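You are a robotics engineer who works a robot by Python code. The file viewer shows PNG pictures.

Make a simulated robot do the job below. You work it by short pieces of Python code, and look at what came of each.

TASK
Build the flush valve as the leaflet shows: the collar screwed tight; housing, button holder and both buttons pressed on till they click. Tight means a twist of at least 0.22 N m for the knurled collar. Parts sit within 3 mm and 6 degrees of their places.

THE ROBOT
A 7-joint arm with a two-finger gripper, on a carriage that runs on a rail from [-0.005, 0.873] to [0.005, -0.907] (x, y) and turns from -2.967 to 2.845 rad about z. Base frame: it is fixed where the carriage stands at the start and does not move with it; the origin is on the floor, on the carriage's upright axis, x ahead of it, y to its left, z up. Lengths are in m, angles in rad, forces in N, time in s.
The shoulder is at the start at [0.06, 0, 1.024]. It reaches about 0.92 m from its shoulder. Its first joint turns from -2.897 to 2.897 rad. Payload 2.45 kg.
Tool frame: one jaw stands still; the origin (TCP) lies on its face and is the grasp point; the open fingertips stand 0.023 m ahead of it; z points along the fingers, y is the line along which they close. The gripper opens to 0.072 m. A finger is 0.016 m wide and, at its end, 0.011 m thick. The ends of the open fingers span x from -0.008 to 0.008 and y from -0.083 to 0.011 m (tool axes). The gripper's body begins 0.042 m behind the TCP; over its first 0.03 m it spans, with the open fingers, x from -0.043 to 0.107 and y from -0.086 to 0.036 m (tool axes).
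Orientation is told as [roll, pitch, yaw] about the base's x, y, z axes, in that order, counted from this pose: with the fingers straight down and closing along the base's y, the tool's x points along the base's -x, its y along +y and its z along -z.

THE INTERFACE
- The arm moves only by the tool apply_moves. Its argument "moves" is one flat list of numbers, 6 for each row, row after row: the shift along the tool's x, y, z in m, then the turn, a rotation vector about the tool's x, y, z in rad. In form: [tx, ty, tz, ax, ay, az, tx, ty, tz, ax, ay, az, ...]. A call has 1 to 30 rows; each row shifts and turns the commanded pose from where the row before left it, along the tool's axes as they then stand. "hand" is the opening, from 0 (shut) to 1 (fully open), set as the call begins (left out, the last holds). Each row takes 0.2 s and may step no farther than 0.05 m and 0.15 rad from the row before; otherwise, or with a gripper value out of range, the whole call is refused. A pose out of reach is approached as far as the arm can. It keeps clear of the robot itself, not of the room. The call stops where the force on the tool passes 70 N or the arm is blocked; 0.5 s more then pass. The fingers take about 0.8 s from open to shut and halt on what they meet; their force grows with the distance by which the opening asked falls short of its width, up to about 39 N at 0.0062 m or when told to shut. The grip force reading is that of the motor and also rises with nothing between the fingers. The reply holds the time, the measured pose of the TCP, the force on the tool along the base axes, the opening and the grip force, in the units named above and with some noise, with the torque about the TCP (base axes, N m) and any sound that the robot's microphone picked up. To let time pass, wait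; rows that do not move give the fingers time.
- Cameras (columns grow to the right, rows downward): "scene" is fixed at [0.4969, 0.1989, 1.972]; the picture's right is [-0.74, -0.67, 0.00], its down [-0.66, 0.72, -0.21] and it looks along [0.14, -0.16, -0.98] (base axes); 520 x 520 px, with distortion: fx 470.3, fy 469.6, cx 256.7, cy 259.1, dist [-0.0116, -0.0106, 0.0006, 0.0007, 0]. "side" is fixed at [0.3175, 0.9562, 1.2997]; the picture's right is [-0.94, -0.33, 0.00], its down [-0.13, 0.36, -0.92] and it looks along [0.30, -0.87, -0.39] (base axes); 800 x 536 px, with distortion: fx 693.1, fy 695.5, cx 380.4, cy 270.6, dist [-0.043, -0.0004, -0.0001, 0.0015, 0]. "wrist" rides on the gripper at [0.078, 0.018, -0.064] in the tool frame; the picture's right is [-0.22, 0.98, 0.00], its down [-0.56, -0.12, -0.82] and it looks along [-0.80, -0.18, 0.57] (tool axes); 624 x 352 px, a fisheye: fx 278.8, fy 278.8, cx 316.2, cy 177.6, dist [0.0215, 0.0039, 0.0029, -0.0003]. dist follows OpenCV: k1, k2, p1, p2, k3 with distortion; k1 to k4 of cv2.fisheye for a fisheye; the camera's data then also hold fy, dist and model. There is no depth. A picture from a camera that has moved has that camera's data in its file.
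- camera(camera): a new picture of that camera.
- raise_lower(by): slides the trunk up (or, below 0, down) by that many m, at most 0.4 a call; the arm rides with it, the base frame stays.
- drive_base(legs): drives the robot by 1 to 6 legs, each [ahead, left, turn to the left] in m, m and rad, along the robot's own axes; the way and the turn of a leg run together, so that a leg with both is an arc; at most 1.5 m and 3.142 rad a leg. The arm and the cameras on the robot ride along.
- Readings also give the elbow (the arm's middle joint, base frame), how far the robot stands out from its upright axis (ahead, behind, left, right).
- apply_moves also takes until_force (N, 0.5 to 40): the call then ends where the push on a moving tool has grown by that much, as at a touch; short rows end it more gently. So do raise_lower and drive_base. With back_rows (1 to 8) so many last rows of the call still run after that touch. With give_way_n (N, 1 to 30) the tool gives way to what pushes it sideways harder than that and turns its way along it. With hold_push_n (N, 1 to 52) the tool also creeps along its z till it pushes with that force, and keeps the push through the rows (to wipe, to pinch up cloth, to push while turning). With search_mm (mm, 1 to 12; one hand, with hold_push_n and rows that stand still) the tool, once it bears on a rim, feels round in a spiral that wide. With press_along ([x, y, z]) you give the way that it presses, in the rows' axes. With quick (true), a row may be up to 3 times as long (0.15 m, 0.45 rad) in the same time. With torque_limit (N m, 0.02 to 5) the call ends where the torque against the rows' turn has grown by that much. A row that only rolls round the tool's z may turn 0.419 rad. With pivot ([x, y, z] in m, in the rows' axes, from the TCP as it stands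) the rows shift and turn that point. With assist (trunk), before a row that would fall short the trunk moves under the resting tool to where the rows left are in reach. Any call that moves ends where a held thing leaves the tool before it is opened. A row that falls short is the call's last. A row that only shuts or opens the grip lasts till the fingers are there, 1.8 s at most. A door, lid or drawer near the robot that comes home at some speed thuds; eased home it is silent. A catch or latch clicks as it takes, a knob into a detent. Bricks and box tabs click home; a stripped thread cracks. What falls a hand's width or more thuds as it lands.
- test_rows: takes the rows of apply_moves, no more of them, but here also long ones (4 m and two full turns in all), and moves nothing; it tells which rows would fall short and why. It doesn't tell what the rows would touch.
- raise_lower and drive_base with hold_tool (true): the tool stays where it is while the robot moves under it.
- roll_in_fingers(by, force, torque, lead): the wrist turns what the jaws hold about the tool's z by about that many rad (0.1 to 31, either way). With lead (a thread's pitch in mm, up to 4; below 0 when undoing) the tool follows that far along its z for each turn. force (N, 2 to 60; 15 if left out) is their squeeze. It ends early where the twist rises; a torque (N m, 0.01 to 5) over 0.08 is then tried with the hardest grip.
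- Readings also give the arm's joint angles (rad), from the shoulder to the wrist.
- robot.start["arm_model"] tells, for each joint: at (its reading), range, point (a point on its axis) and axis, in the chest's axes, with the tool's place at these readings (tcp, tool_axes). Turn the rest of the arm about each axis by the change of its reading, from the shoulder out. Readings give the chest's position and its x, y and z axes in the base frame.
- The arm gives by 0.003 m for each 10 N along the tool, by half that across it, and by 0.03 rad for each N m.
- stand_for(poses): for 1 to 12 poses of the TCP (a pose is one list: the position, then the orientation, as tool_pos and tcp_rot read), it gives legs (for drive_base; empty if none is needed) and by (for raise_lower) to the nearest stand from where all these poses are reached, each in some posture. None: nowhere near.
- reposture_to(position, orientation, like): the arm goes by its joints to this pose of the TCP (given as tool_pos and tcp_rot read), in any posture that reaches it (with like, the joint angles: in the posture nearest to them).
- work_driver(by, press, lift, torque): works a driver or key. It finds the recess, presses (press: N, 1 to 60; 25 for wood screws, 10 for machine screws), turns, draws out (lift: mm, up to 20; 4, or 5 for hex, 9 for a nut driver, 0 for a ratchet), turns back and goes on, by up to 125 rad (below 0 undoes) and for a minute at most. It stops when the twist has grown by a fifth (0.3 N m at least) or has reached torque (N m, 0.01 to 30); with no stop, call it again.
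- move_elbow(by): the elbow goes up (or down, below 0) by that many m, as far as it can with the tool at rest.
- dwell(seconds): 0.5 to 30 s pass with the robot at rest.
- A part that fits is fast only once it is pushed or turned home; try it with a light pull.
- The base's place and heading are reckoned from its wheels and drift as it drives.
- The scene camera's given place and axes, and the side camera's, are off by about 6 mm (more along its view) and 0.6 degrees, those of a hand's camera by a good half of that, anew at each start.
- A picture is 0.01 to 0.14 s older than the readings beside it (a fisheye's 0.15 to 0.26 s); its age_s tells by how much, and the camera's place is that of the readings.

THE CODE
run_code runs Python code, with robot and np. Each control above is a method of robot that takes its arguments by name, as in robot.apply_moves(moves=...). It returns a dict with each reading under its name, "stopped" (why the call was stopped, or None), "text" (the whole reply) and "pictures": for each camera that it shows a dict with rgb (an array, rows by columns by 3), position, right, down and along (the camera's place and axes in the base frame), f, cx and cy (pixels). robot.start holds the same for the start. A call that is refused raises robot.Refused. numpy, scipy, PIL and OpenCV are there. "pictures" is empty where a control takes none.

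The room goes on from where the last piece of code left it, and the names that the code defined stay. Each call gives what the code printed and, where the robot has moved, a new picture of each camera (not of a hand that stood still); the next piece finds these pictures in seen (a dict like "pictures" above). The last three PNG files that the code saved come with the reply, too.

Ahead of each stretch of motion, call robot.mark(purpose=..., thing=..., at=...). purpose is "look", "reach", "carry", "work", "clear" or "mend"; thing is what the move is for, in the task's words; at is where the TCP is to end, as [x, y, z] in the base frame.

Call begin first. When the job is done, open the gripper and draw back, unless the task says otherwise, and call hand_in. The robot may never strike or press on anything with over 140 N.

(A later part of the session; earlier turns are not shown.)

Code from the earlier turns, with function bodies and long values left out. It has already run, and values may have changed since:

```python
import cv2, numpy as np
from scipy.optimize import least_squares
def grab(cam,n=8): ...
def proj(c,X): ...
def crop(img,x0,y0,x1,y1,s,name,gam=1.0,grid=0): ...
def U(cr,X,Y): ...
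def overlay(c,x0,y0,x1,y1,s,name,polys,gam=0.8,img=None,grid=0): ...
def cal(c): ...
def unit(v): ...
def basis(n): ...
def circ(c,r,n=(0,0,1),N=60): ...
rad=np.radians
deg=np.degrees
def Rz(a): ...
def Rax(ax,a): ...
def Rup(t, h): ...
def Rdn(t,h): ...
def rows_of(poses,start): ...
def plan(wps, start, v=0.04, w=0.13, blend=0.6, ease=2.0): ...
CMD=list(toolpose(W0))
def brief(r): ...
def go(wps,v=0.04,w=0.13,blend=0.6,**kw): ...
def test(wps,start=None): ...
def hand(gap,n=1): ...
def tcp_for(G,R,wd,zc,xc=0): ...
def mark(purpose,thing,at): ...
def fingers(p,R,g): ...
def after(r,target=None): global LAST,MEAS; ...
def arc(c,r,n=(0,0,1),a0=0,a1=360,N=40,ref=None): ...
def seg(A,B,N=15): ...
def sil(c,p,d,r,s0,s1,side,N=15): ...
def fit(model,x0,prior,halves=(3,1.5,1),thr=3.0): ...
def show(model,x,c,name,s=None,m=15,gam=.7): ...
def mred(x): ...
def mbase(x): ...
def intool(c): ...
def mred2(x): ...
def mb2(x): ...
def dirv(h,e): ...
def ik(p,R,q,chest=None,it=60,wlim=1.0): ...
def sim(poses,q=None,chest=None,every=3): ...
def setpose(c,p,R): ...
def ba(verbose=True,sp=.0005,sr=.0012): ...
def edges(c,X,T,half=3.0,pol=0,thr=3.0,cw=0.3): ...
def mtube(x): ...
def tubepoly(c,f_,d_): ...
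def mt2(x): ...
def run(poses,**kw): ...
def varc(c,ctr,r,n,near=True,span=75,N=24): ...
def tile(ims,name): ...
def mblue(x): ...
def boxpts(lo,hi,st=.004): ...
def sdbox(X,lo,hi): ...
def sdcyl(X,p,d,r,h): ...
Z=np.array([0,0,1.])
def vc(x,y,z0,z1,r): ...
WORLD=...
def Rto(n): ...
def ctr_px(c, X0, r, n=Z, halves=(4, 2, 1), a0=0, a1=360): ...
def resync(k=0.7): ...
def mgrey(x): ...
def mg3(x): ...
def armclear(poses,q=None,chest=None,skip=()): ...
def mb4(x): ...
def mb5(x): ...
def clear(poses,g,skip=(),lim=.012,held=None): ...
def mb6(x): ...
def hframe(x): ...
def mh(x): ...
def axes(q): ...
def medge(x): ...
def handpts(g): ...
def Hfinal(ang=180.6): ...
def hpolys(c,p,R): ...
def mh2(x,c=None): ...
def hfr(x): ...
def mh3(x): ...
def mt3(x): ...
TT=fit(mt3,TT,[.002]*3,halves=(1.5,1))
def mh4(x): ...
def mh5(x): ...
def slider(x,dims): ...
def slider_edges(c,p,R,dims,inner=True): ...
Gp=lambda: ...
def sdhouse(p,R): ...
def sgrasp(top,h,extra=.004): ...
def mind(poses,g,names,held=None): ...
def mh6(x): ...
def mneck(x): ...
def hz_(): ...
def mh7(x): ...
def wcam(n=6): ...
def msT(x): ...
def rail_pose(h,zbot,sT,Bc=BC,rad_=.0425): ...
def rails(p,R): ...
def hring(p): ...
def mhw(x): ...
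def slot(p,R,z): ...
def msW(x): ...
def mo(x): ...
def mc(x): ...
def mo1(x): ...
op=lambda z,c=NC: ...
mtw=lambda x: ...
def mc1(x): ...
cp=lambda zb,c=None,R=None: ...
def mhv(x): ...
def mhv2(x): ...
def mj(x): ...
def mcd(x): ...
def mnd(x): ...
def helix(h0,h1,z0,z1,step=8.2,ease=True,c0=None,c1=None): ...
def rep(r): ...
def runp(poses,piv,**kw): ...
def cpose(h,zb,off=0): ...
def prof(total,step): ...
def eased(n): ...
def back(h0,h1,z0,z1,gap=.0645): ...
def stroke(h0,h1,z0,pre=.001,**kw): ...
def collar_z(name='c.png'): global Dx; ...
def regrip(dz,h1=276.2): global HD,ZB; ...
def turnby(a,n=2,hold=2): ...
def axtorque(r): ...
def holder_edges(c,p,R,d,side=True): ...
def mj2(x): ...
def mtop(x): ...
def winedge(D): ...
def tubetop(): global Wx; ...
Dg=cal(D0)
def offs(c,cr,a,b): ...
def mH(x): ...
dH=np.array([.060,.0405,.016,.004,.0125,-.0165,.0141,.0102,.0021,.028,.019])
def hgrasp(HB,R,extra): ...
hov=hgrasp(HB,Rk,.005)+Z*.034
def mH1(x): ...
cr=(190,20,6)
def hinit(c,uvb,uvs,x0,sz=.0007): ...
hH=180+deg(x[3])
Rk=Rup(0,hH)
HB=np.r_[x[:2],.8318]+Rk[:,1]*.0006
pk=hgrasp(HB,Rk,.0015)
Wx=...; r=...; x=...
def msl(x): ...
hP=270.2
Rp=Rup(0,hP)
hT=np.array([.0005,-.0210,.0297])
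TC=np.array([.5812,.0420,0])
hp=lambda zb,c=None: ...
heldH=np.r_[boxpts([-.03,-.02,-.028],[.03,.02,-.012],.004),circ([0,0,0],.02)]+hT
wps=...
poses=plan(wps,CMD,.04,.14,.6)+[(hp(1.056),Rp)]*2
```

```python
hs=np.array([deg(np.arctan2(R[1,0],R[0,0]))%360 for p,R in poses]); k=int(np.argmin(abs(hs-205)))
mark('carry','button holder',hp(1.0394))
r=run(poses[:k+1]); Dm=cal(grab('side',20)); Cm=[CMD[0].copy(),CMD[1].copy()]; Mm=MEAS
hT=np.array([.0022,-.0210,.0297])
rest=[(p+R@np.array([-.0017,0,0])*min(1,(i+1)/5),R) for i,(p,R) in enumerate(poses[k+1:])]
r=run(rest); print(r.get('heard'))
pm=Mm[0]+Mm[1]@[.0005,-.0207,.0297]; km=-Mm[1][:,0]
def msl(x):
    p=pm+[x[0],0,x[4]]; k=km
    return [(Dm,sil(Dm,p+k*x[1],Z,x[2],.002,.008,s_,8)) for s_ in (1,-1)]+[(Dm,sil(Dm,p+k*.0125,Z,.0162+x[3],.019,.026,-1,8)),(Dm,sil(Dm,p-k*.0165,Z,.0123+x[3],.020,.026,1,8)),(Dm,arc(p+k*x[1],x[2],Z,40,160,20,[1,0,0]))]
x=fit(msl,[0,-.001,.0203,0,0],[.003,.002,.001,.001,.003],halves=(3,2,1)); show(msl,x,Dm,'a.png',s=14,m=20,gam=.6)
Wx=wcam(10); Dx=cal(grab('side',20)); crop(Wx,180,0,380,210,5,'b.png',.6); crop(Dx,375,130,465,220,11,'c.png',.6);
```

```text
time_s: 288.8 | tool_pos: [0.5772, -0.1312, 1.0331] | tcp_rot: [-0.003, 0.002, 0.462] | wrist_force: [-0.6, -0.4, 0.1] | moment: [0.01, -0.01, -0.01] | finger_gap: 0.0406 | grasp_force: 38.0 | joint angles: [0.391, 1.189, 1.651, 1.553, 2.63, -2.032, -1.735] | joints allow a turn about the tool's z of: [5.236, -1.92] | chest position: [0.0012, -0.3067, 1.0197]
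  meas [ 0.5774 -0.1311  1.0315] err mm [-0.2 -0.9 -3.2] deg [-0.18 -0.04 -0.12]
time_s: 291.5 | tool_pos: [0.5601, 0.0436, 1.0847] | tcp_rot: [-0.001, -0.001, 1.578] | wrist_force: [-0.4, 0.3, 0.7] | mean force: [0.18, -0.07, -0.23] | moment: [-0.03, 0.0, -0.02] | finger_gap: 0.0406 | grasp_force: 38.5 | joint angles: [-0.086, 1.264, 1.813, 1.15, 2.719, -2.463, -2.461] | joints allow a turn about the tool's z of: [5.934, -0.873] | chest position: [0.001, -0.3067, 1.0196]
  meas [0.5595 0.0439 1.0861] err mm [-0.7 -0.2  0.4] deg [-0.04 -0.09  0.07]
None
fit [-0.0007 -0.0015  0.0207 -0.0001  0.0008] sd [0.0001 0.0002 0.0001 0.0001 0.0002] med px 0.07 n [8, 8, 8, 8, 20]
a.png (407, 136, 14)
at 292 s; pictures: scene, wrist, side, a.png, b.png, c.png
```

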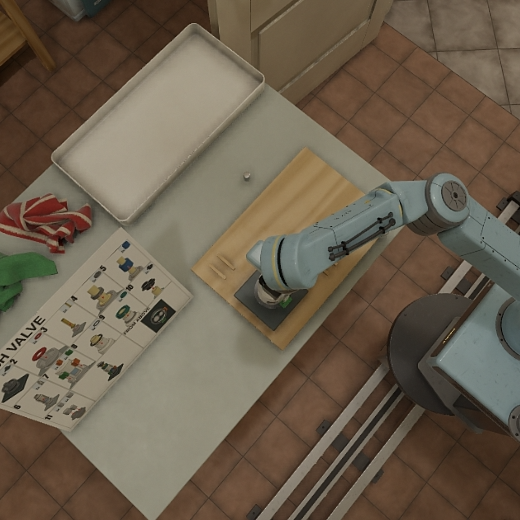

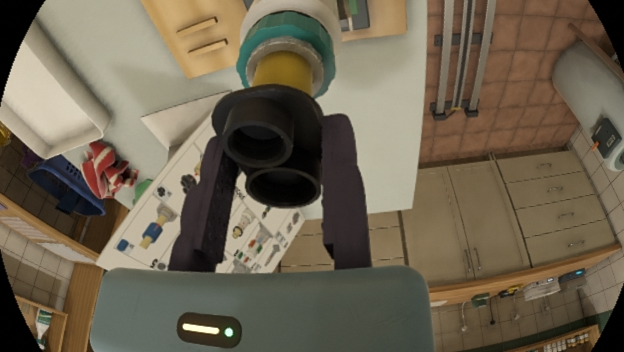

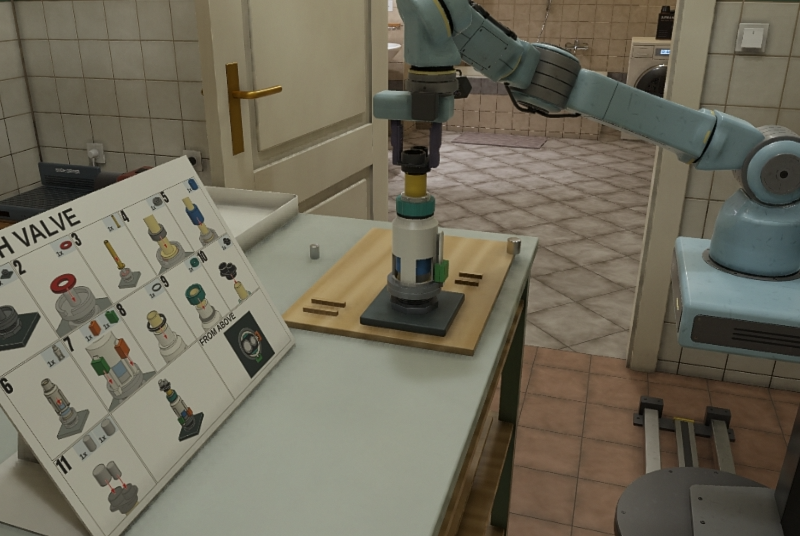

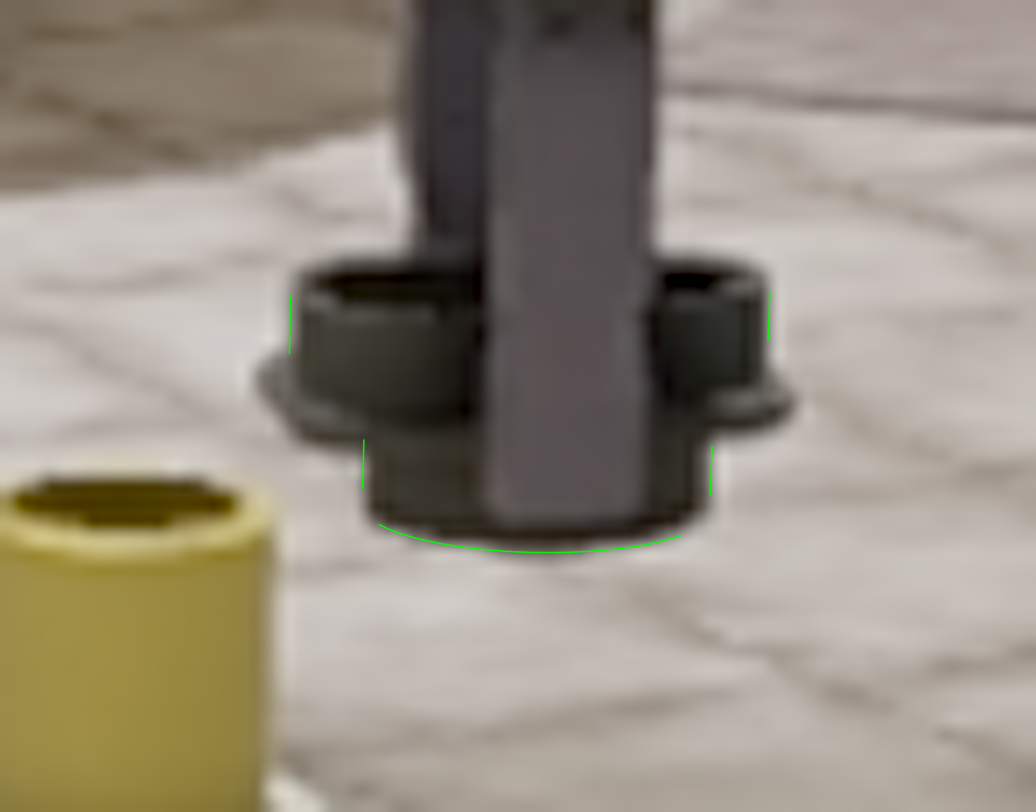

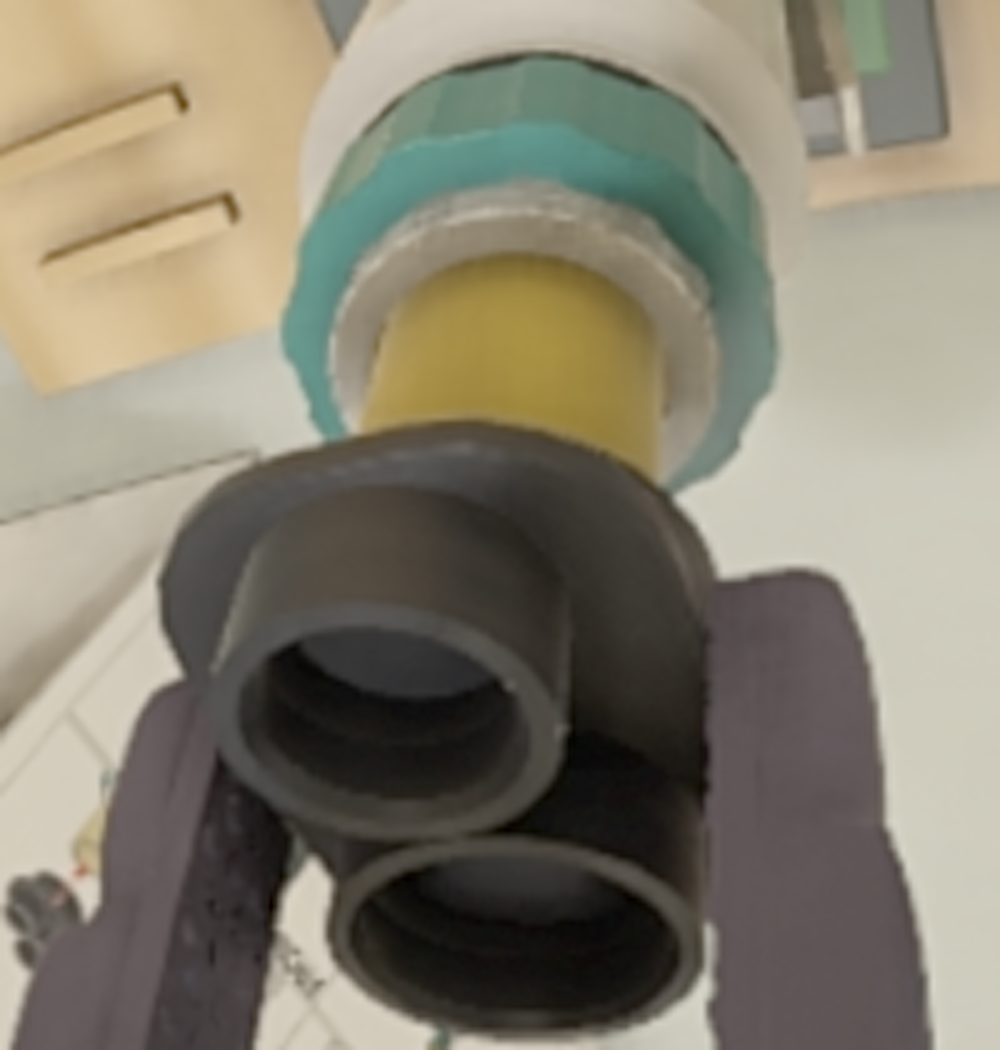

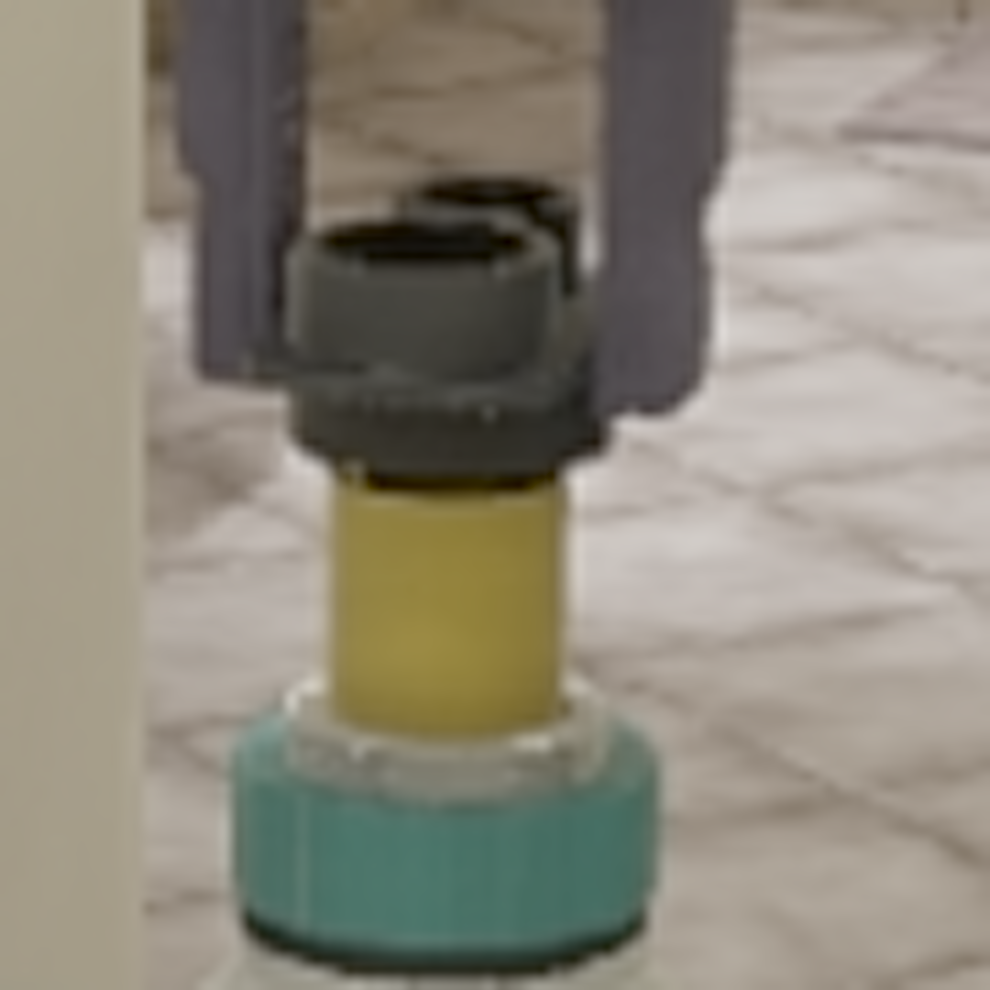

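```python
def hoffset(zb=None,shw=True):
    global Wx,Dx
    Wx=wcam(10); Dx=cal(grab('side',20)); R=CMD[1]
    h=deg(np.arctan2(R[1,0],R[0,0]))+180
    x=fit(mH1,np.r_[CMD[0]+R@[.0007,-.0210,.0293],rad(h)],[.001,.001,.0005,.03],halves=(1.5,1),thr=1.5); sl=x[:3]-Rz(deg(x[3]))[:,0]*.0015
    zb=sl[2]
    v=unit((Wx['position']-sl)*[1,1,0]); nW=np.cross(Z,v)
    mW=lambda y:[(Wx,sil(Wx,np.r_[sl[:2],0]+nW*y[0],Z,y[1],1.021,min(1.034,zb-.018),s_,12)) for s_ in (1,-1)]
    yW=fit(mW,[0,.0152],[.003,.001],halves=(4,2,1))
    v=unit((Dx['position']-TT)*[1,1,0]); nD=np.cross(Z,v); c=np.r_[TT[:2],0]
    mD=lambda y:[(Dx,sil(Dx,c+nD*y[0],Z,y[1],1.024,min(1.046,zb-.004),s_,12)) for s_ in (1,-1)]+[(Dx,sil(Dx,c+nD*y[2],Z,y[3],y[4]+.0015,y[4]+.004,s_,4)) for s_ in (1,-1)]+[(Dx,arc(c+nD*y[2]+Z*y[4],y[3],Z,a,a+30,8,[1,0,0])) for a in (22,160)]
    yD=fit(mD,[0,.0155,0,.0207,zb],[.003,.001,.003,.0005,.003],halves=(2,1))
    A=np.array([nW[:2],nD[:2]]); off=np.linalg.solve(A,[yW[0],yD[0]-yD[2]])
    def mnk(y):
        p=np.r_[y[:2],.883+zb-yD[4]+.0006]; vv=deg(np.arctan2(*(Wx['position']-p)[1::-1]))
        return [(Wx,arc(p+Z*.136,.015,Z,vv-70,vv+70,30,ref=[1,0,0]))]
    y=fit(mnk,sl[:2],[.003,.003],halves=(5,2,1))
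    print('>> tube - sleeve (mm)',(off*1e3).round(2),'by height',((y-sl[:2])*1e3).round(2),'sleeve bottom',yD[4].round(4),'yaw',round(deg(x[3]),1))
    if shw: show(mW,yW,Wx,'a.png',m=30); show(mD,yD,Dx,'b.png')
    return off
off=hoffset()
```

```text
fit [0.5812 0.0436 1.0563 1.5767] sd [0.0001 0.0001 0.0001 0.0019] med px 0.19 n [28, 29, 35, 24]
fit [0.0008 0.0151] sd [0.0001 0.0001] med px 0.22 n [11, 12]
fit [0.0002 0.0153 0.0003 0.0207 1.0541] sd [0.0001 0.0001 0.0001 0.0002 0.0002] med px 0.07 n [12, 12, 2, 4, 8, 8]
fit [0.5809 0.0404] sd [0.0001 0.0001] med px 0.14 n [29]
>> tube - sleeve (mm) [ 0.44 -1.03] by height [-0.29 -1.65] sleeve bottom 1.0541 yaw 90.3
a.png (221, 37, 8)
b.png (385, 151, 12)
at 292 s; pictures: a.png, b.png
```

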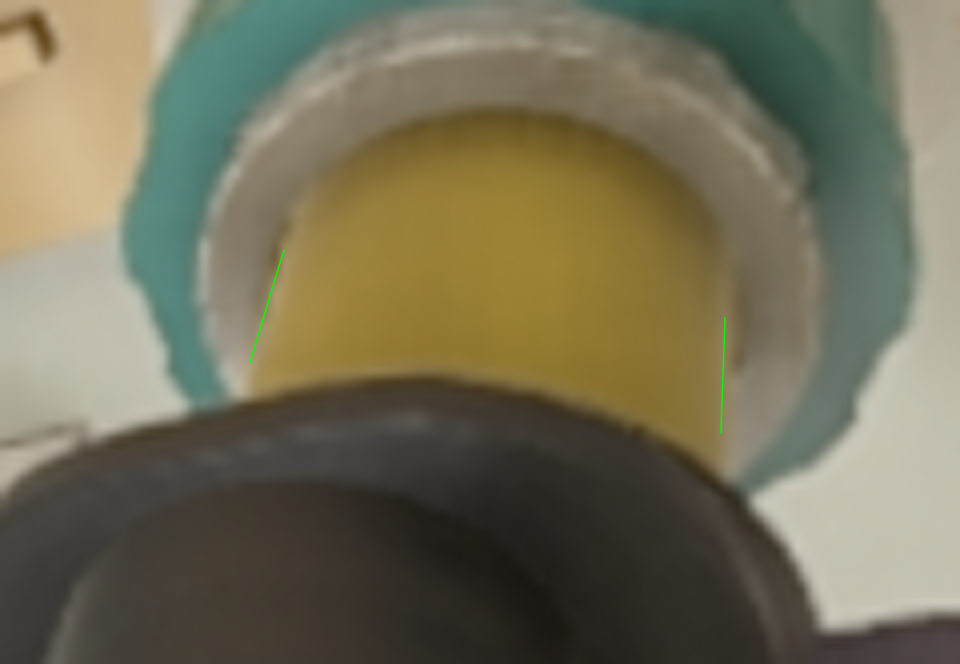

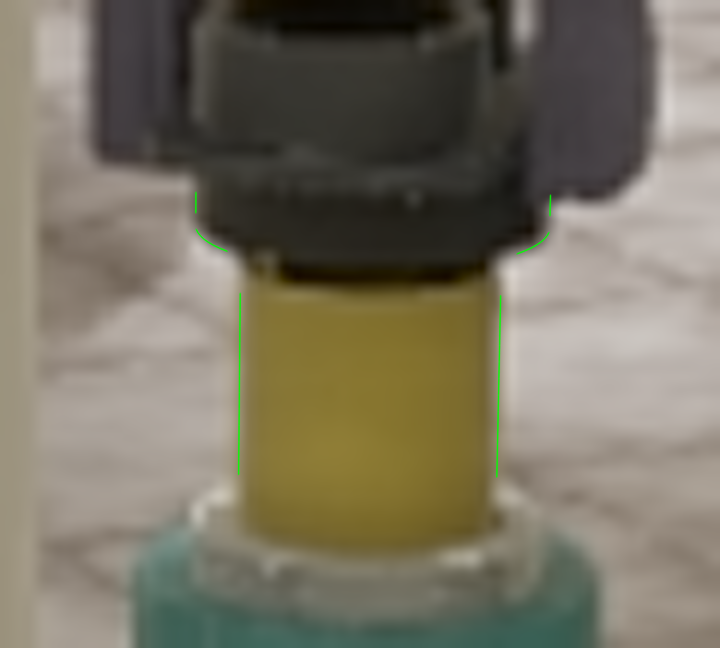

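```python
p1=CMD[0]+[.0003,-.0010,0]
r=run([(p1-Z*d,Rp) for d in (.0007,.0018,.003,.0042,.0055,.007,.0085,.01,.01)],until_force=3); print('>>',r.get('heard'),r['wrist_force'])
def hoff2():
    global Wx,Dx
    Wx=wcam(10); Dx=cal(grab('side',20)); crop(Wx,180,0,380,210,5,'b.png',.6); crop(Dx,375,130,465,220,11,'c.png',.6)
    c=np.r_[TT[:2],0]; v=unit((Dx['position']-TT)*[1,1,0]); nD=np.cross(Z,v)
    mD=lambda y:[(Dx,sil(Dx,c+nD*y[0],Z,.0153,1.024,1.034,s_,12)) for s_ in (1,-1)]+[(Dx,sil(Dx,c+nD*y[1],Z,.0207,y[2]+.0015,y[2]+.004,s_,4)) for s_ in (1,-1)]+[(Dx,arc(c+nD*y[1]+Z*y[2],.0207,Z,22,190,40,[1,0,0]))]
    return fit(mD,[0,0,CMD[0][2]-.031],[.003,.003,.003],halves=(3,2,1))
hoff2();
```

```text
time_s: 293.8 | tool_pos: [0.5595, 0.0437, 1.0764] | tcp_rot: [-0.001, -0.001, 1.578] | wrist_force: [0.6, 0.0, -0.1] | moment: [0.03, -0.03, 0.03] | finger_gap: 0.0406 | grasp_force: 38.0 | joint angles: [-0.079, 1.278, 1.815, 1.169, 2.7, -2.449, -2.463] | joints allow a turn about the tool's z of: [5.934, -0.873] | chest position: [0.0011, -0.3066, 1.0195] | stopped in row 9: the force on the tool changed by as much as was asked; the commanded pose now lies on the row's line, as far along as the tool got
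  meas [0.5602 0.0424 1.0766] err mm [-0.3 -0.7  0.9] deg [-0.18 -0.11  0.06]
  STOP: stopped in row 9: the force on the tool changed by as much as was asked; the commanded pose now lies on the row's line, as far along as the tool got [0.5602 0.0424 1.0766]
  CMD [0.5605 0.0431 1.0765]
>> None [0.6, 0.0, -0.1]
fit [0.0004 0.0004 1.0465] sd [0.0001 0.0001 0.0001] med px 0.1 n [12, 12, 4, 4, 40]
at 294 s; pictures: scene, wrist, side, b.png, c.png
```

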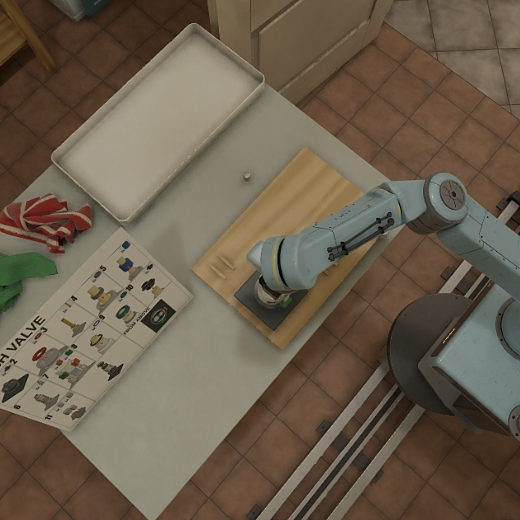

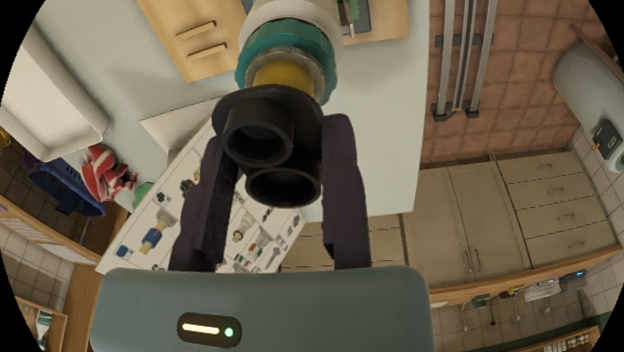

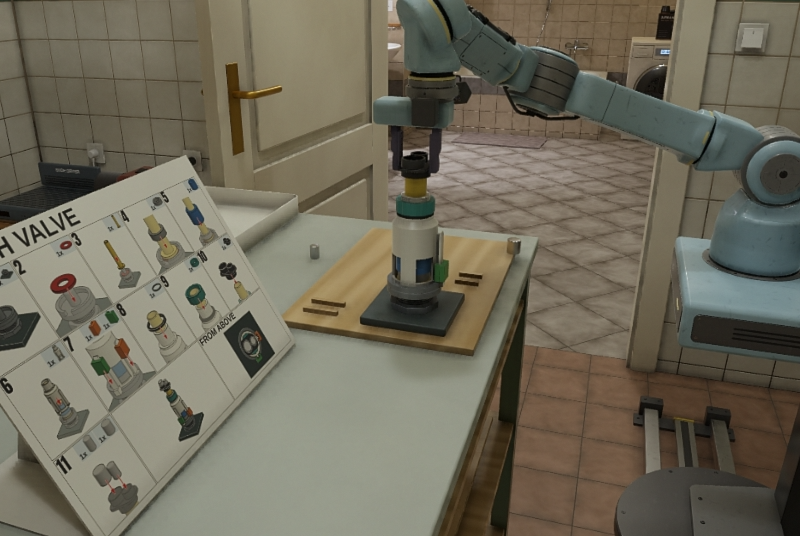

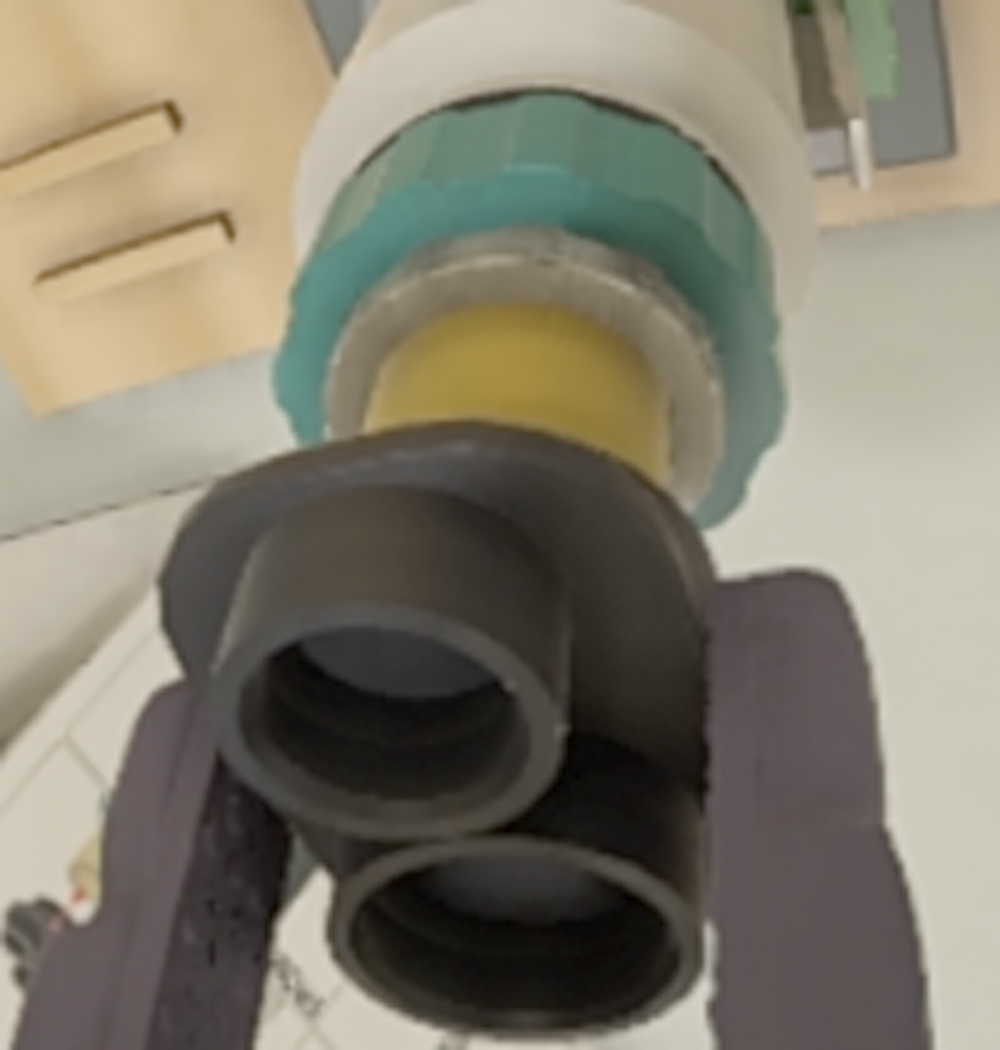

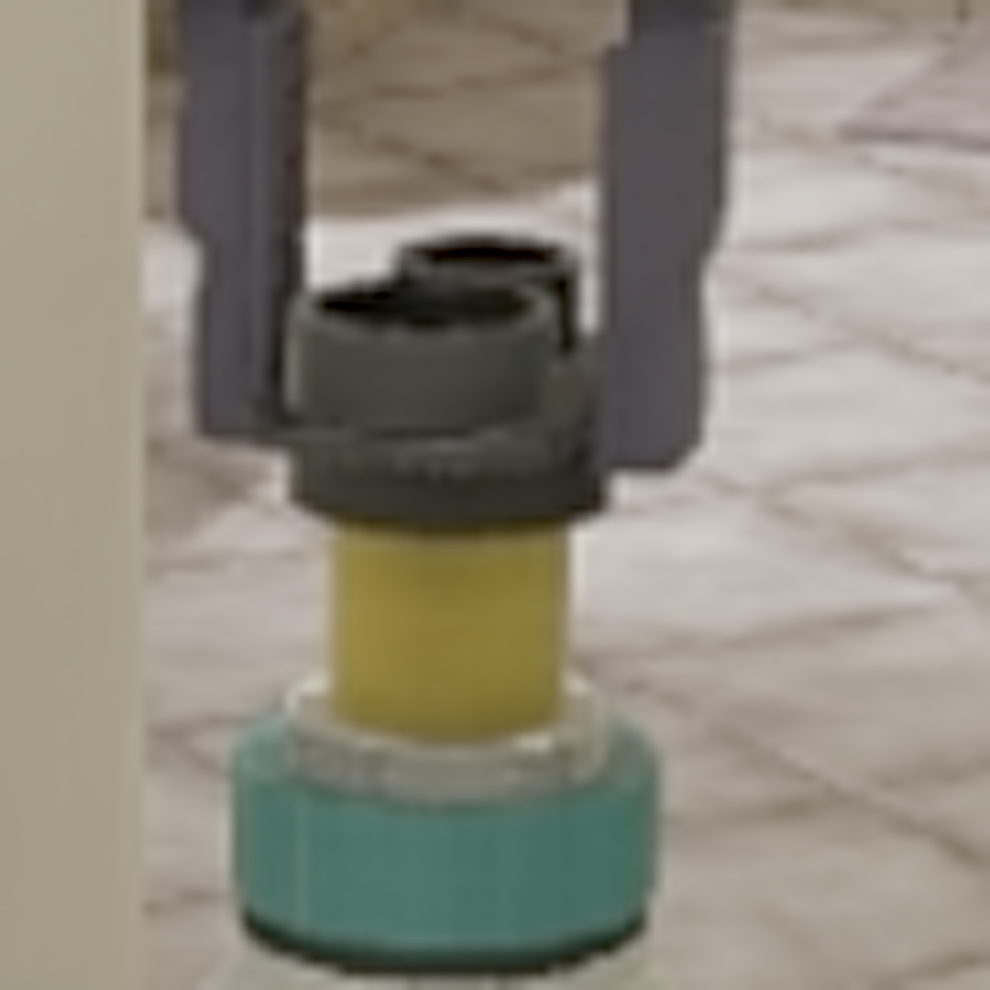

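```python
def push(d,n=2,side=(0,0),hold=2):
    p,R=CMD; r=run([(p+np.r_[side,-d]*i/n,R) for i in range(1,n+1)]+[(p+np.r_[side,-d],R)]*hold)
    print('>>',r.get('heard'),r.get('mean force'),r['moment'],'z',r['tool_pos'][2],MEAS[0][2].round(4),'cmd',CMD[0][2].round(4)); return r
mark('work','button holder',CMD[0]-Z*.007)
r=push(.002); hoff2();
```

```text
time_s: 294.7 | tool_pos: [0.5594, 0.0438, 1.0763] | tcp_rot: [-0.003, -0.001, 1.578] | wrist_force: [-0.6, 0.6, 1.9] | mean force: [0.41, 0.15, 2.4] | moment: [0.01, -0.07, 0.01] | finger_gap: 0.0406 | grasp_force: 37.8 | joint angles: [-0.079, 1.279, 1.817, 1.171, 2.698, -2.447, -2.463] | joints allow a turn about the tool's z of: [5.934, -0.873] | chest position: [0.0009, -0.3067, 1.0196]
  meas [0.56   0.0425 1.0764] err mm [-0.4 -0.6  2. ] deg [-0.16 -0.2   0.08]
>> None [0.41, 0.15, 2.4] [0.01, -0.07, 0.01] z 1.0763 1.0764 cmd 1.0745
fit [0.0005 0.0004 1.0464] sd [0.0001 0.0001 0.0001] med px 0.08 n [12, 12, 4, 4, 40]
at 295 s; pictures: scene, wrist, side, b.png, c.png
```

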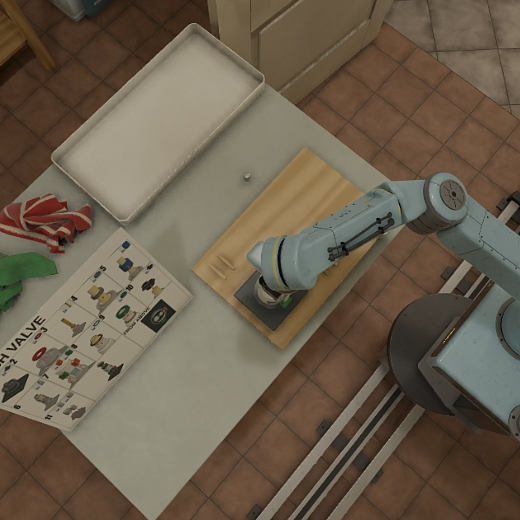

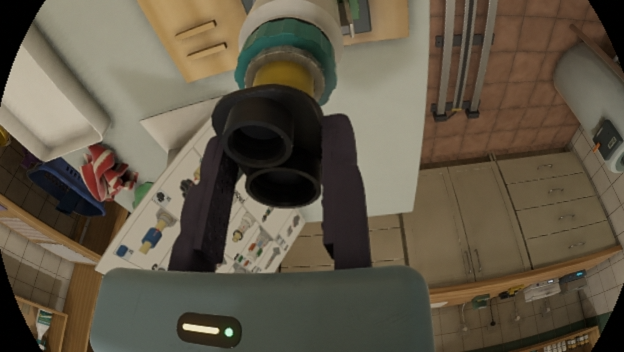

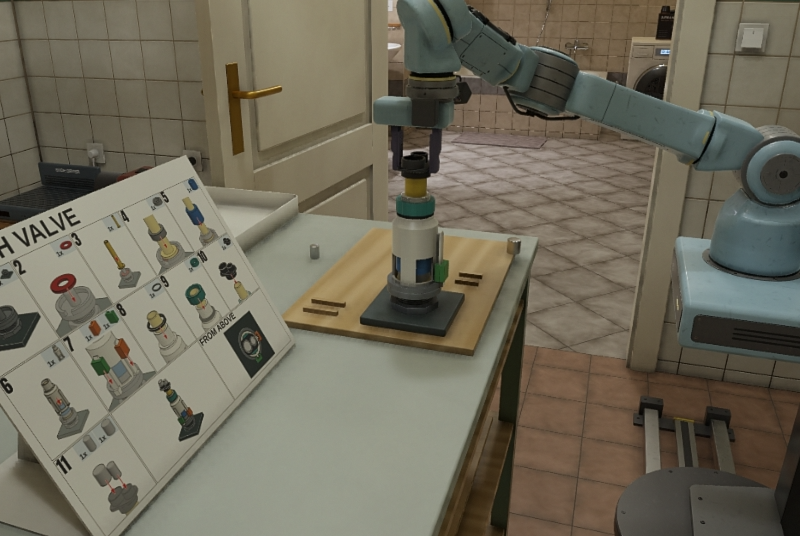

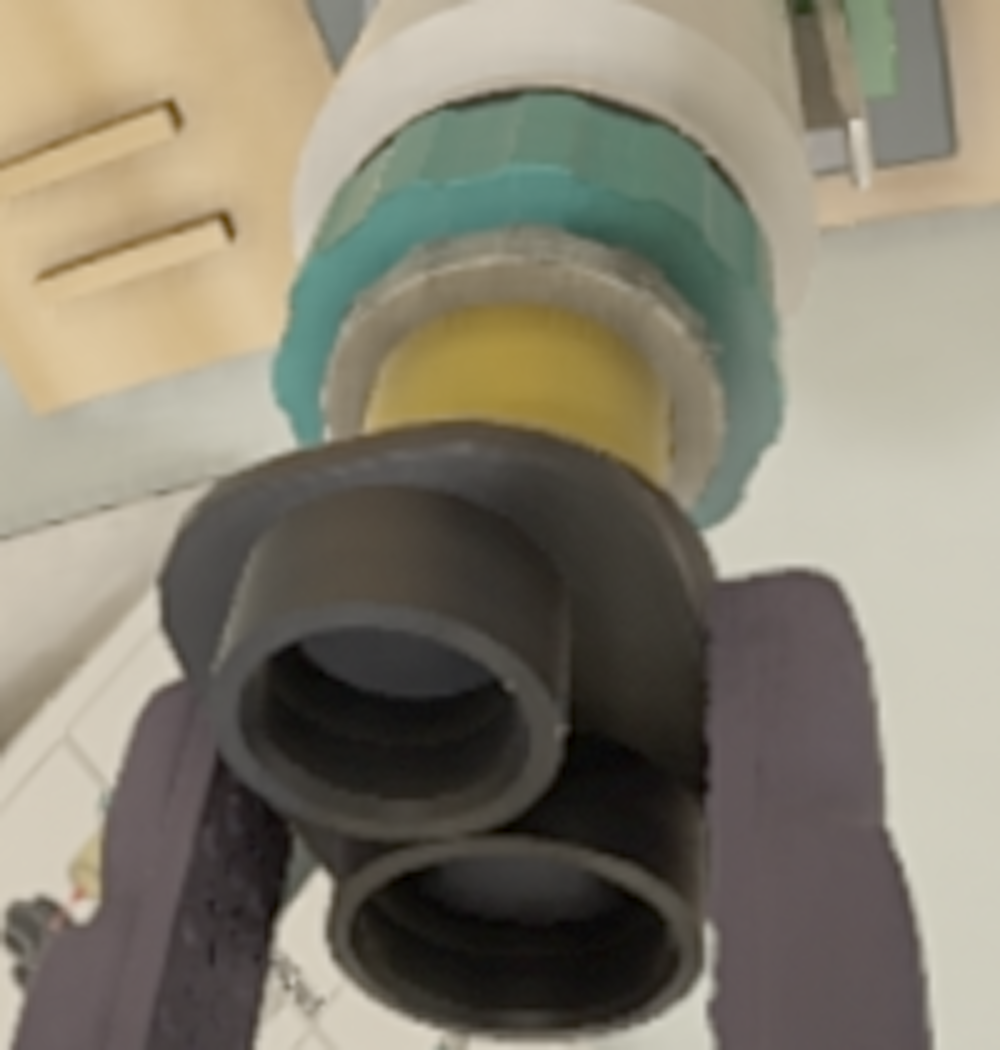

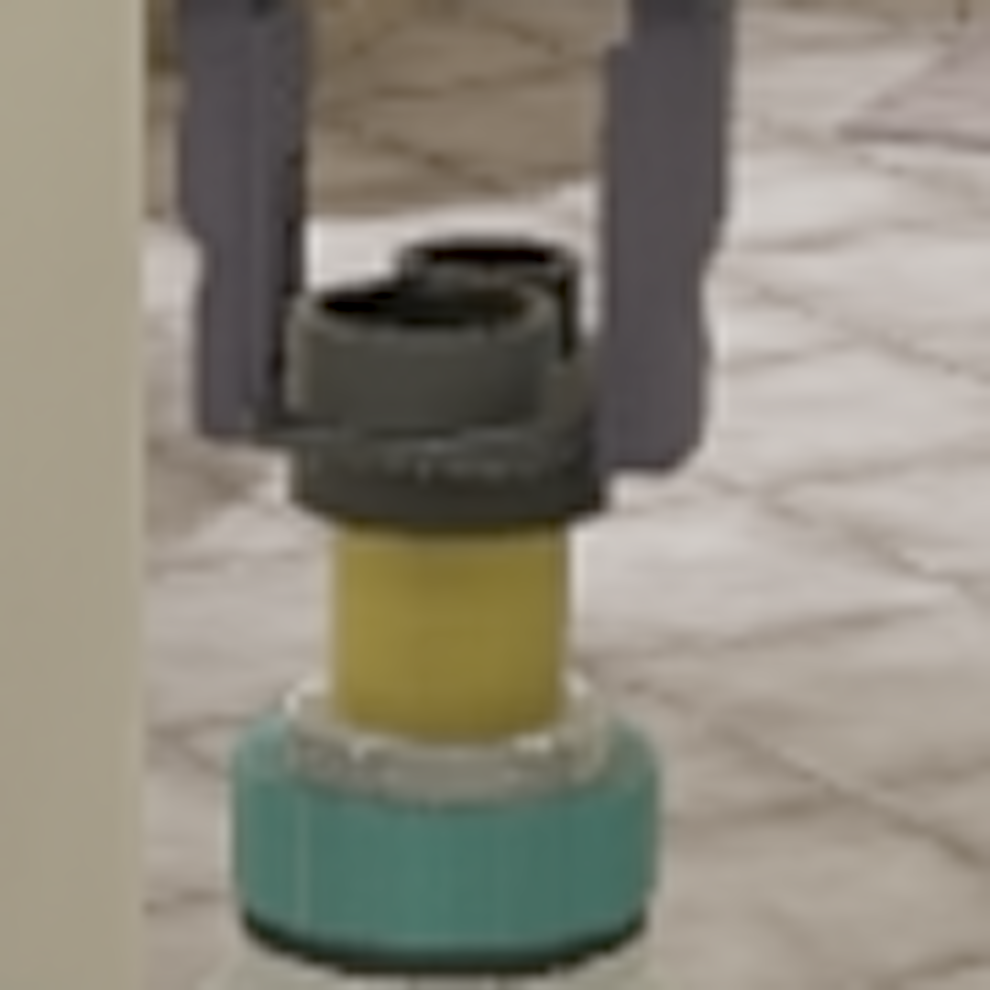

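```python
for i in range(3):
    r=push(.0018)
    if r.get('heard') or r['stopped'] or np.hypot(*r['mean force'][:2])>2: break
hoff2();
```

```text
time_s: 295.6 | tool_pos: [0.5587, 0.0428, 1.0757] | tcp_rot: [-0.006, 0.001, 1.576] | wrist_force: [0.4, 0.4, 4.4] | mean force: [0.1, 0.48, 3.75] | moment: [0.03, -0.06, 0.03] | finger_gap: 0.0406 | grasp_force: 37.3 | joint angles: [-0.077, 1.281, 1.819, 1.175, 2.693, -2.445, -2.464] | joints allow a turn about the tool's z of: [5.934, -0.873] | chest position: [0.0008, -0.3067, 1.0196]
  meas [0.5592 0.0431 1.0747] err mm [-1.3 -0.   2. ] deg [ 0.02 -0.22  0.11]
>> None [0.1, 0.48, 3.75] [0.03, -0.06, 0.03] z 1.0757 1.0747 cmd 1.0727
time_s: 296.5 | tool_pos: [0.5586, 0.0432, 1.0737] | tcp_rot: [-0.007, 0.0, 1.576] | wrist_force: [0.2, 0.8, 6.2] | mean force: [0.8, 0.51, 6.59] | moment: [0.01, -0.18, 0.02] | finger_gap: 0.0406 | grasp_force: 37.7 | joint angles: [-0.077, 1.283, 1.819, 1.178, 2.688, -2.442, -2.463] | joints allow a turn about the tool's z of: [5.934, -0.873] | chest position: [0.0008, -0.3068, 1.0196]
  meas [0.5604 0.0432 1.075 ] err mm [-0.1  0.   4.1] deg [-0.01 -0.28  0.03]
>> None [0.8, 0.51, 6.59] [0.01, -0.18, 0.02] z 1.0737 1.075 cmd 1.0709
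time_s: 297.4 | tool_pos: [0.5585, 0.0432, 1.0741] | tcp_rot: [-0.009, 0.0, 1.576] | wrist_force: [0.9, 0.3, 7.9] | mean force: [1.27, 0.32, 7.59] | moment: [0.03, -0.15, 0.02] | finger_gap: 0.0406 | grasp_force: 37.8 | joint angles: [-0.077, 1.285, 1.819, 1.182, 2.684, -2.44, -2.463] | joints allow a turn about the tool's z of: [5.934, -0.873] | chest position: [0.0007, -0.3068, 1.0196]
  meas [0.5594 0.0444 1.0728] err mm [-1.1  1.3  3.7] deg [-0.   -0.54  0.11]
>> None [1.27, 0.32, 7.59] [0.03, -0.15, 0.02] z 1.0741 1.0728 cmd 1.0691
fit [0.0007 0.0003 1.0401] sd [0.0001 0.0002 0.0001] med px 0.1 n [12, 12, 4, 0, 25]
at 297 s; pictures: scene, wrist, side, b.png, c.png
```

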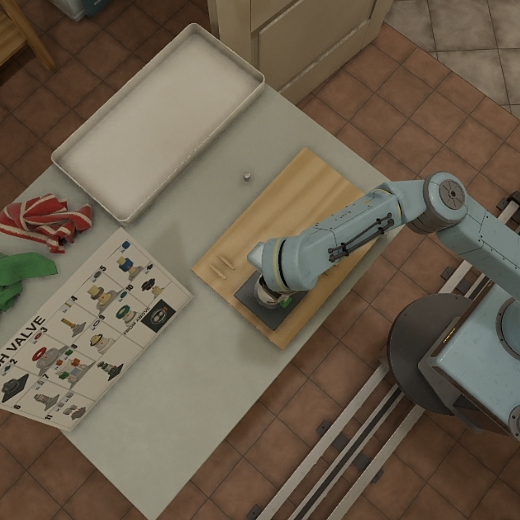

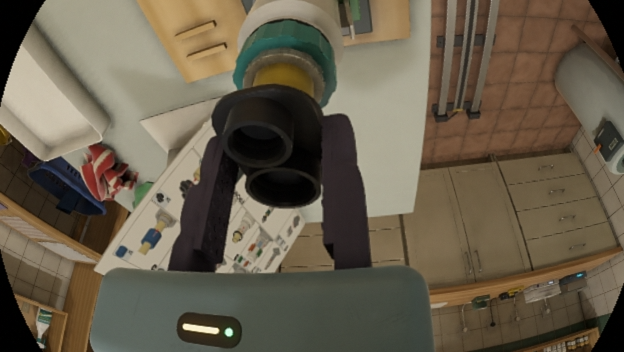

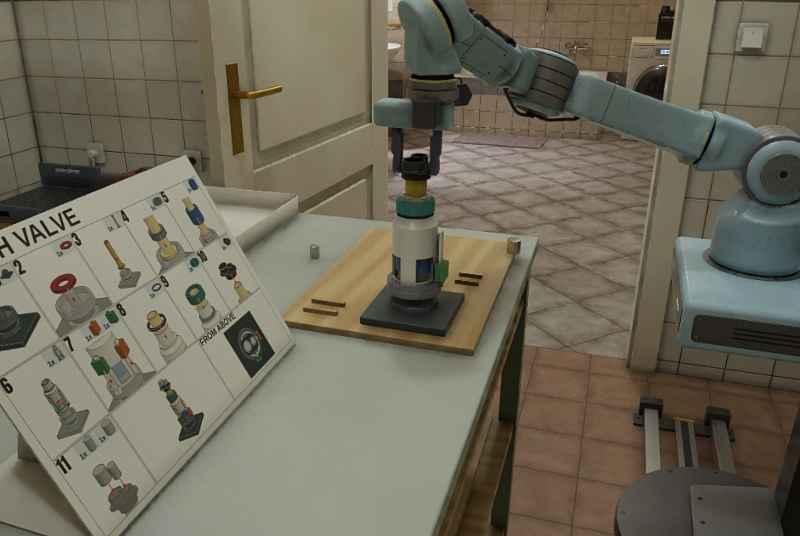

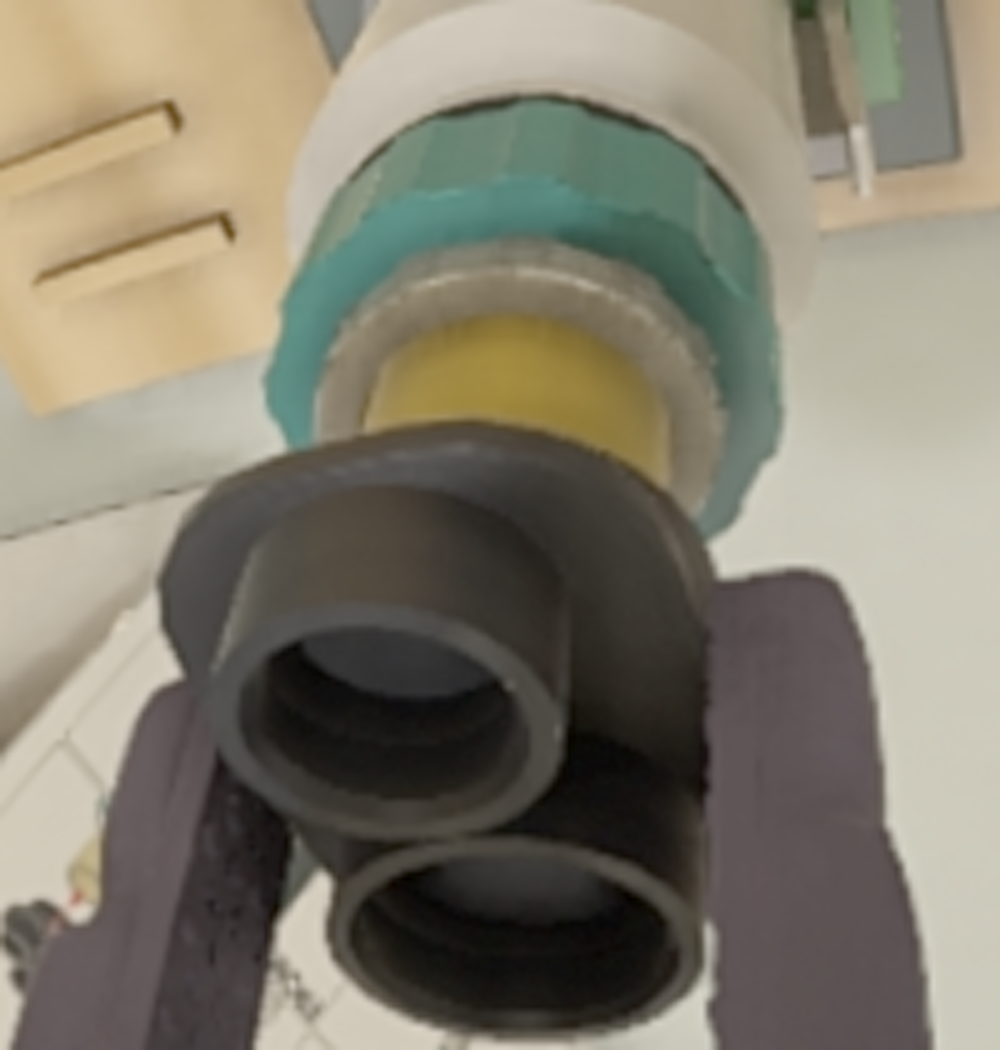

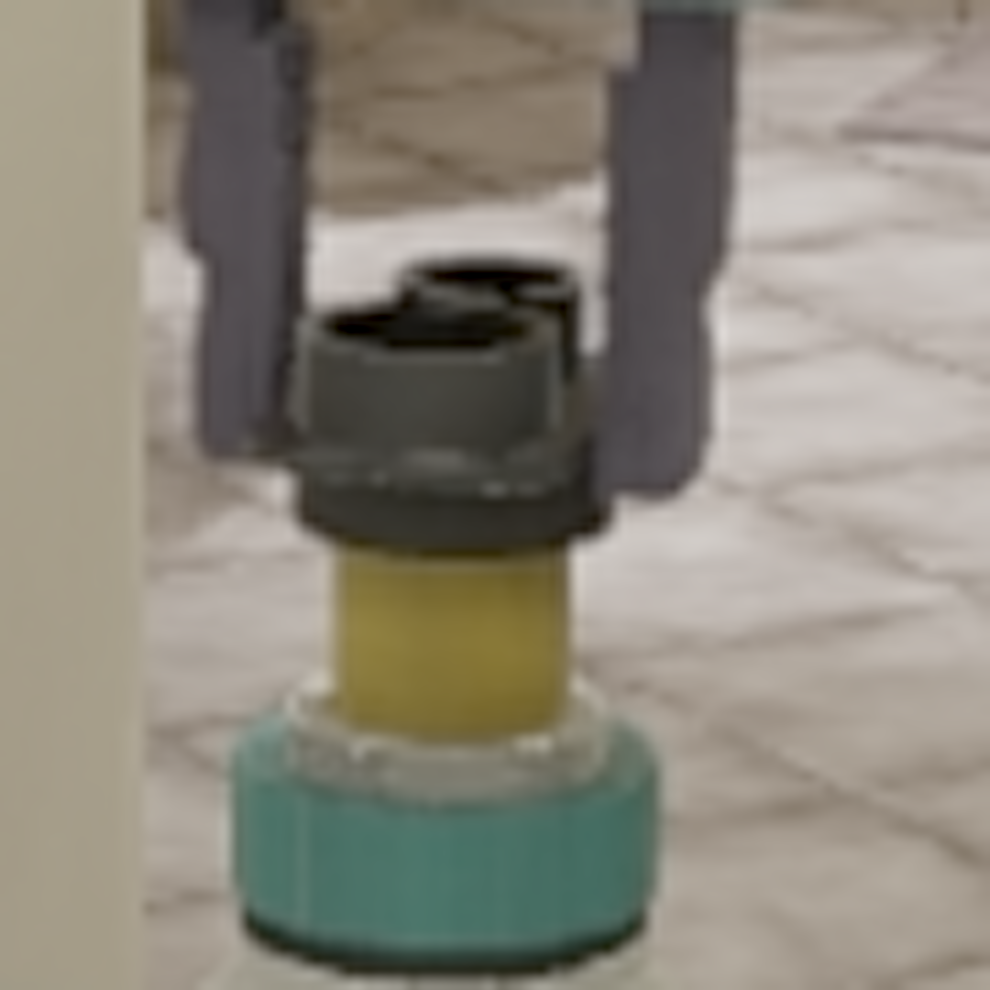

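```python
for i in range(4):
    F=np.array(r['mean force']); r=push(.0016,side=np.clip(F[:2]*.00028,-.0004,.0004))
    if r.get('heard') or r['stopped'] or np.hypot(*r['mean force'][:2])>2.2: break
Dx=cal(grab('side',20)); crop(Dx,375,130,465,220,11,'c.png',.6);
```

```text
time_s: 298.5 | tool_pos: [0.5583, 0.043, 1.0722] | tcp_rot: [-0.007, 0.0, 1.576] | wrist_force: [0.8, 1.3, 7.1] | mean force: [0.34, 0.43, 8.78] | moment: [0.01, -0.18, 0.01] | finger_gap: 0.0406 | grasp_force: 37.8 | joint angles: [-0.075, 1.29, 1.819, 1.185, 2.679, -2.436, -2.464] | joints allow a turn about the tool's z of: [5.934, -0.873] | chest position: [0.0007, -0.3068, 1.0195]
  meas [0.5604 0.0419 1.0717] err mm [-0.5 -1.3  4.2] deg [-0.07 -0.42  0.08]
>> None [0.34, 0.43, 8.78] [0.01, -0.18, 0.01] z 1.0722 1.0717 cmd 1.0675
time_s: 299.3 | tool_pos: [0.5592, 0.0424, 1.0695] | tcp_rot: [-0.006, -0.003, 1.578] | wrist_force: [-0.7, 0.5, 7.1] | mean force: [-0.7, 0.92, 7.83] | moment: [0.03, -0.16, 0.02] | finger_gap: 0.0406 | grasp_force: 37.6 | joint angles: [-0.072, 1.293, 1.82, 1.19, 2.676, -2.435, -2.466] | joints allow a turn about the tool's z of: [5.934, -0.873] | chest position: [0.0007, -0.3068, 1.0196] | heard: snap
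  meas [0.5593 0.0425 1.0692] err mm [-1.7 -0.8  3.3] deg [ 0.03 -0.47  0.13]
>> snap [-0.7, 0.92, 7.83] [0.03, -0.16, 0.02] z 1.0695 1.0692 cmd 1.0659
at 299 s; pictures: scene, wrist, side, c.png
```

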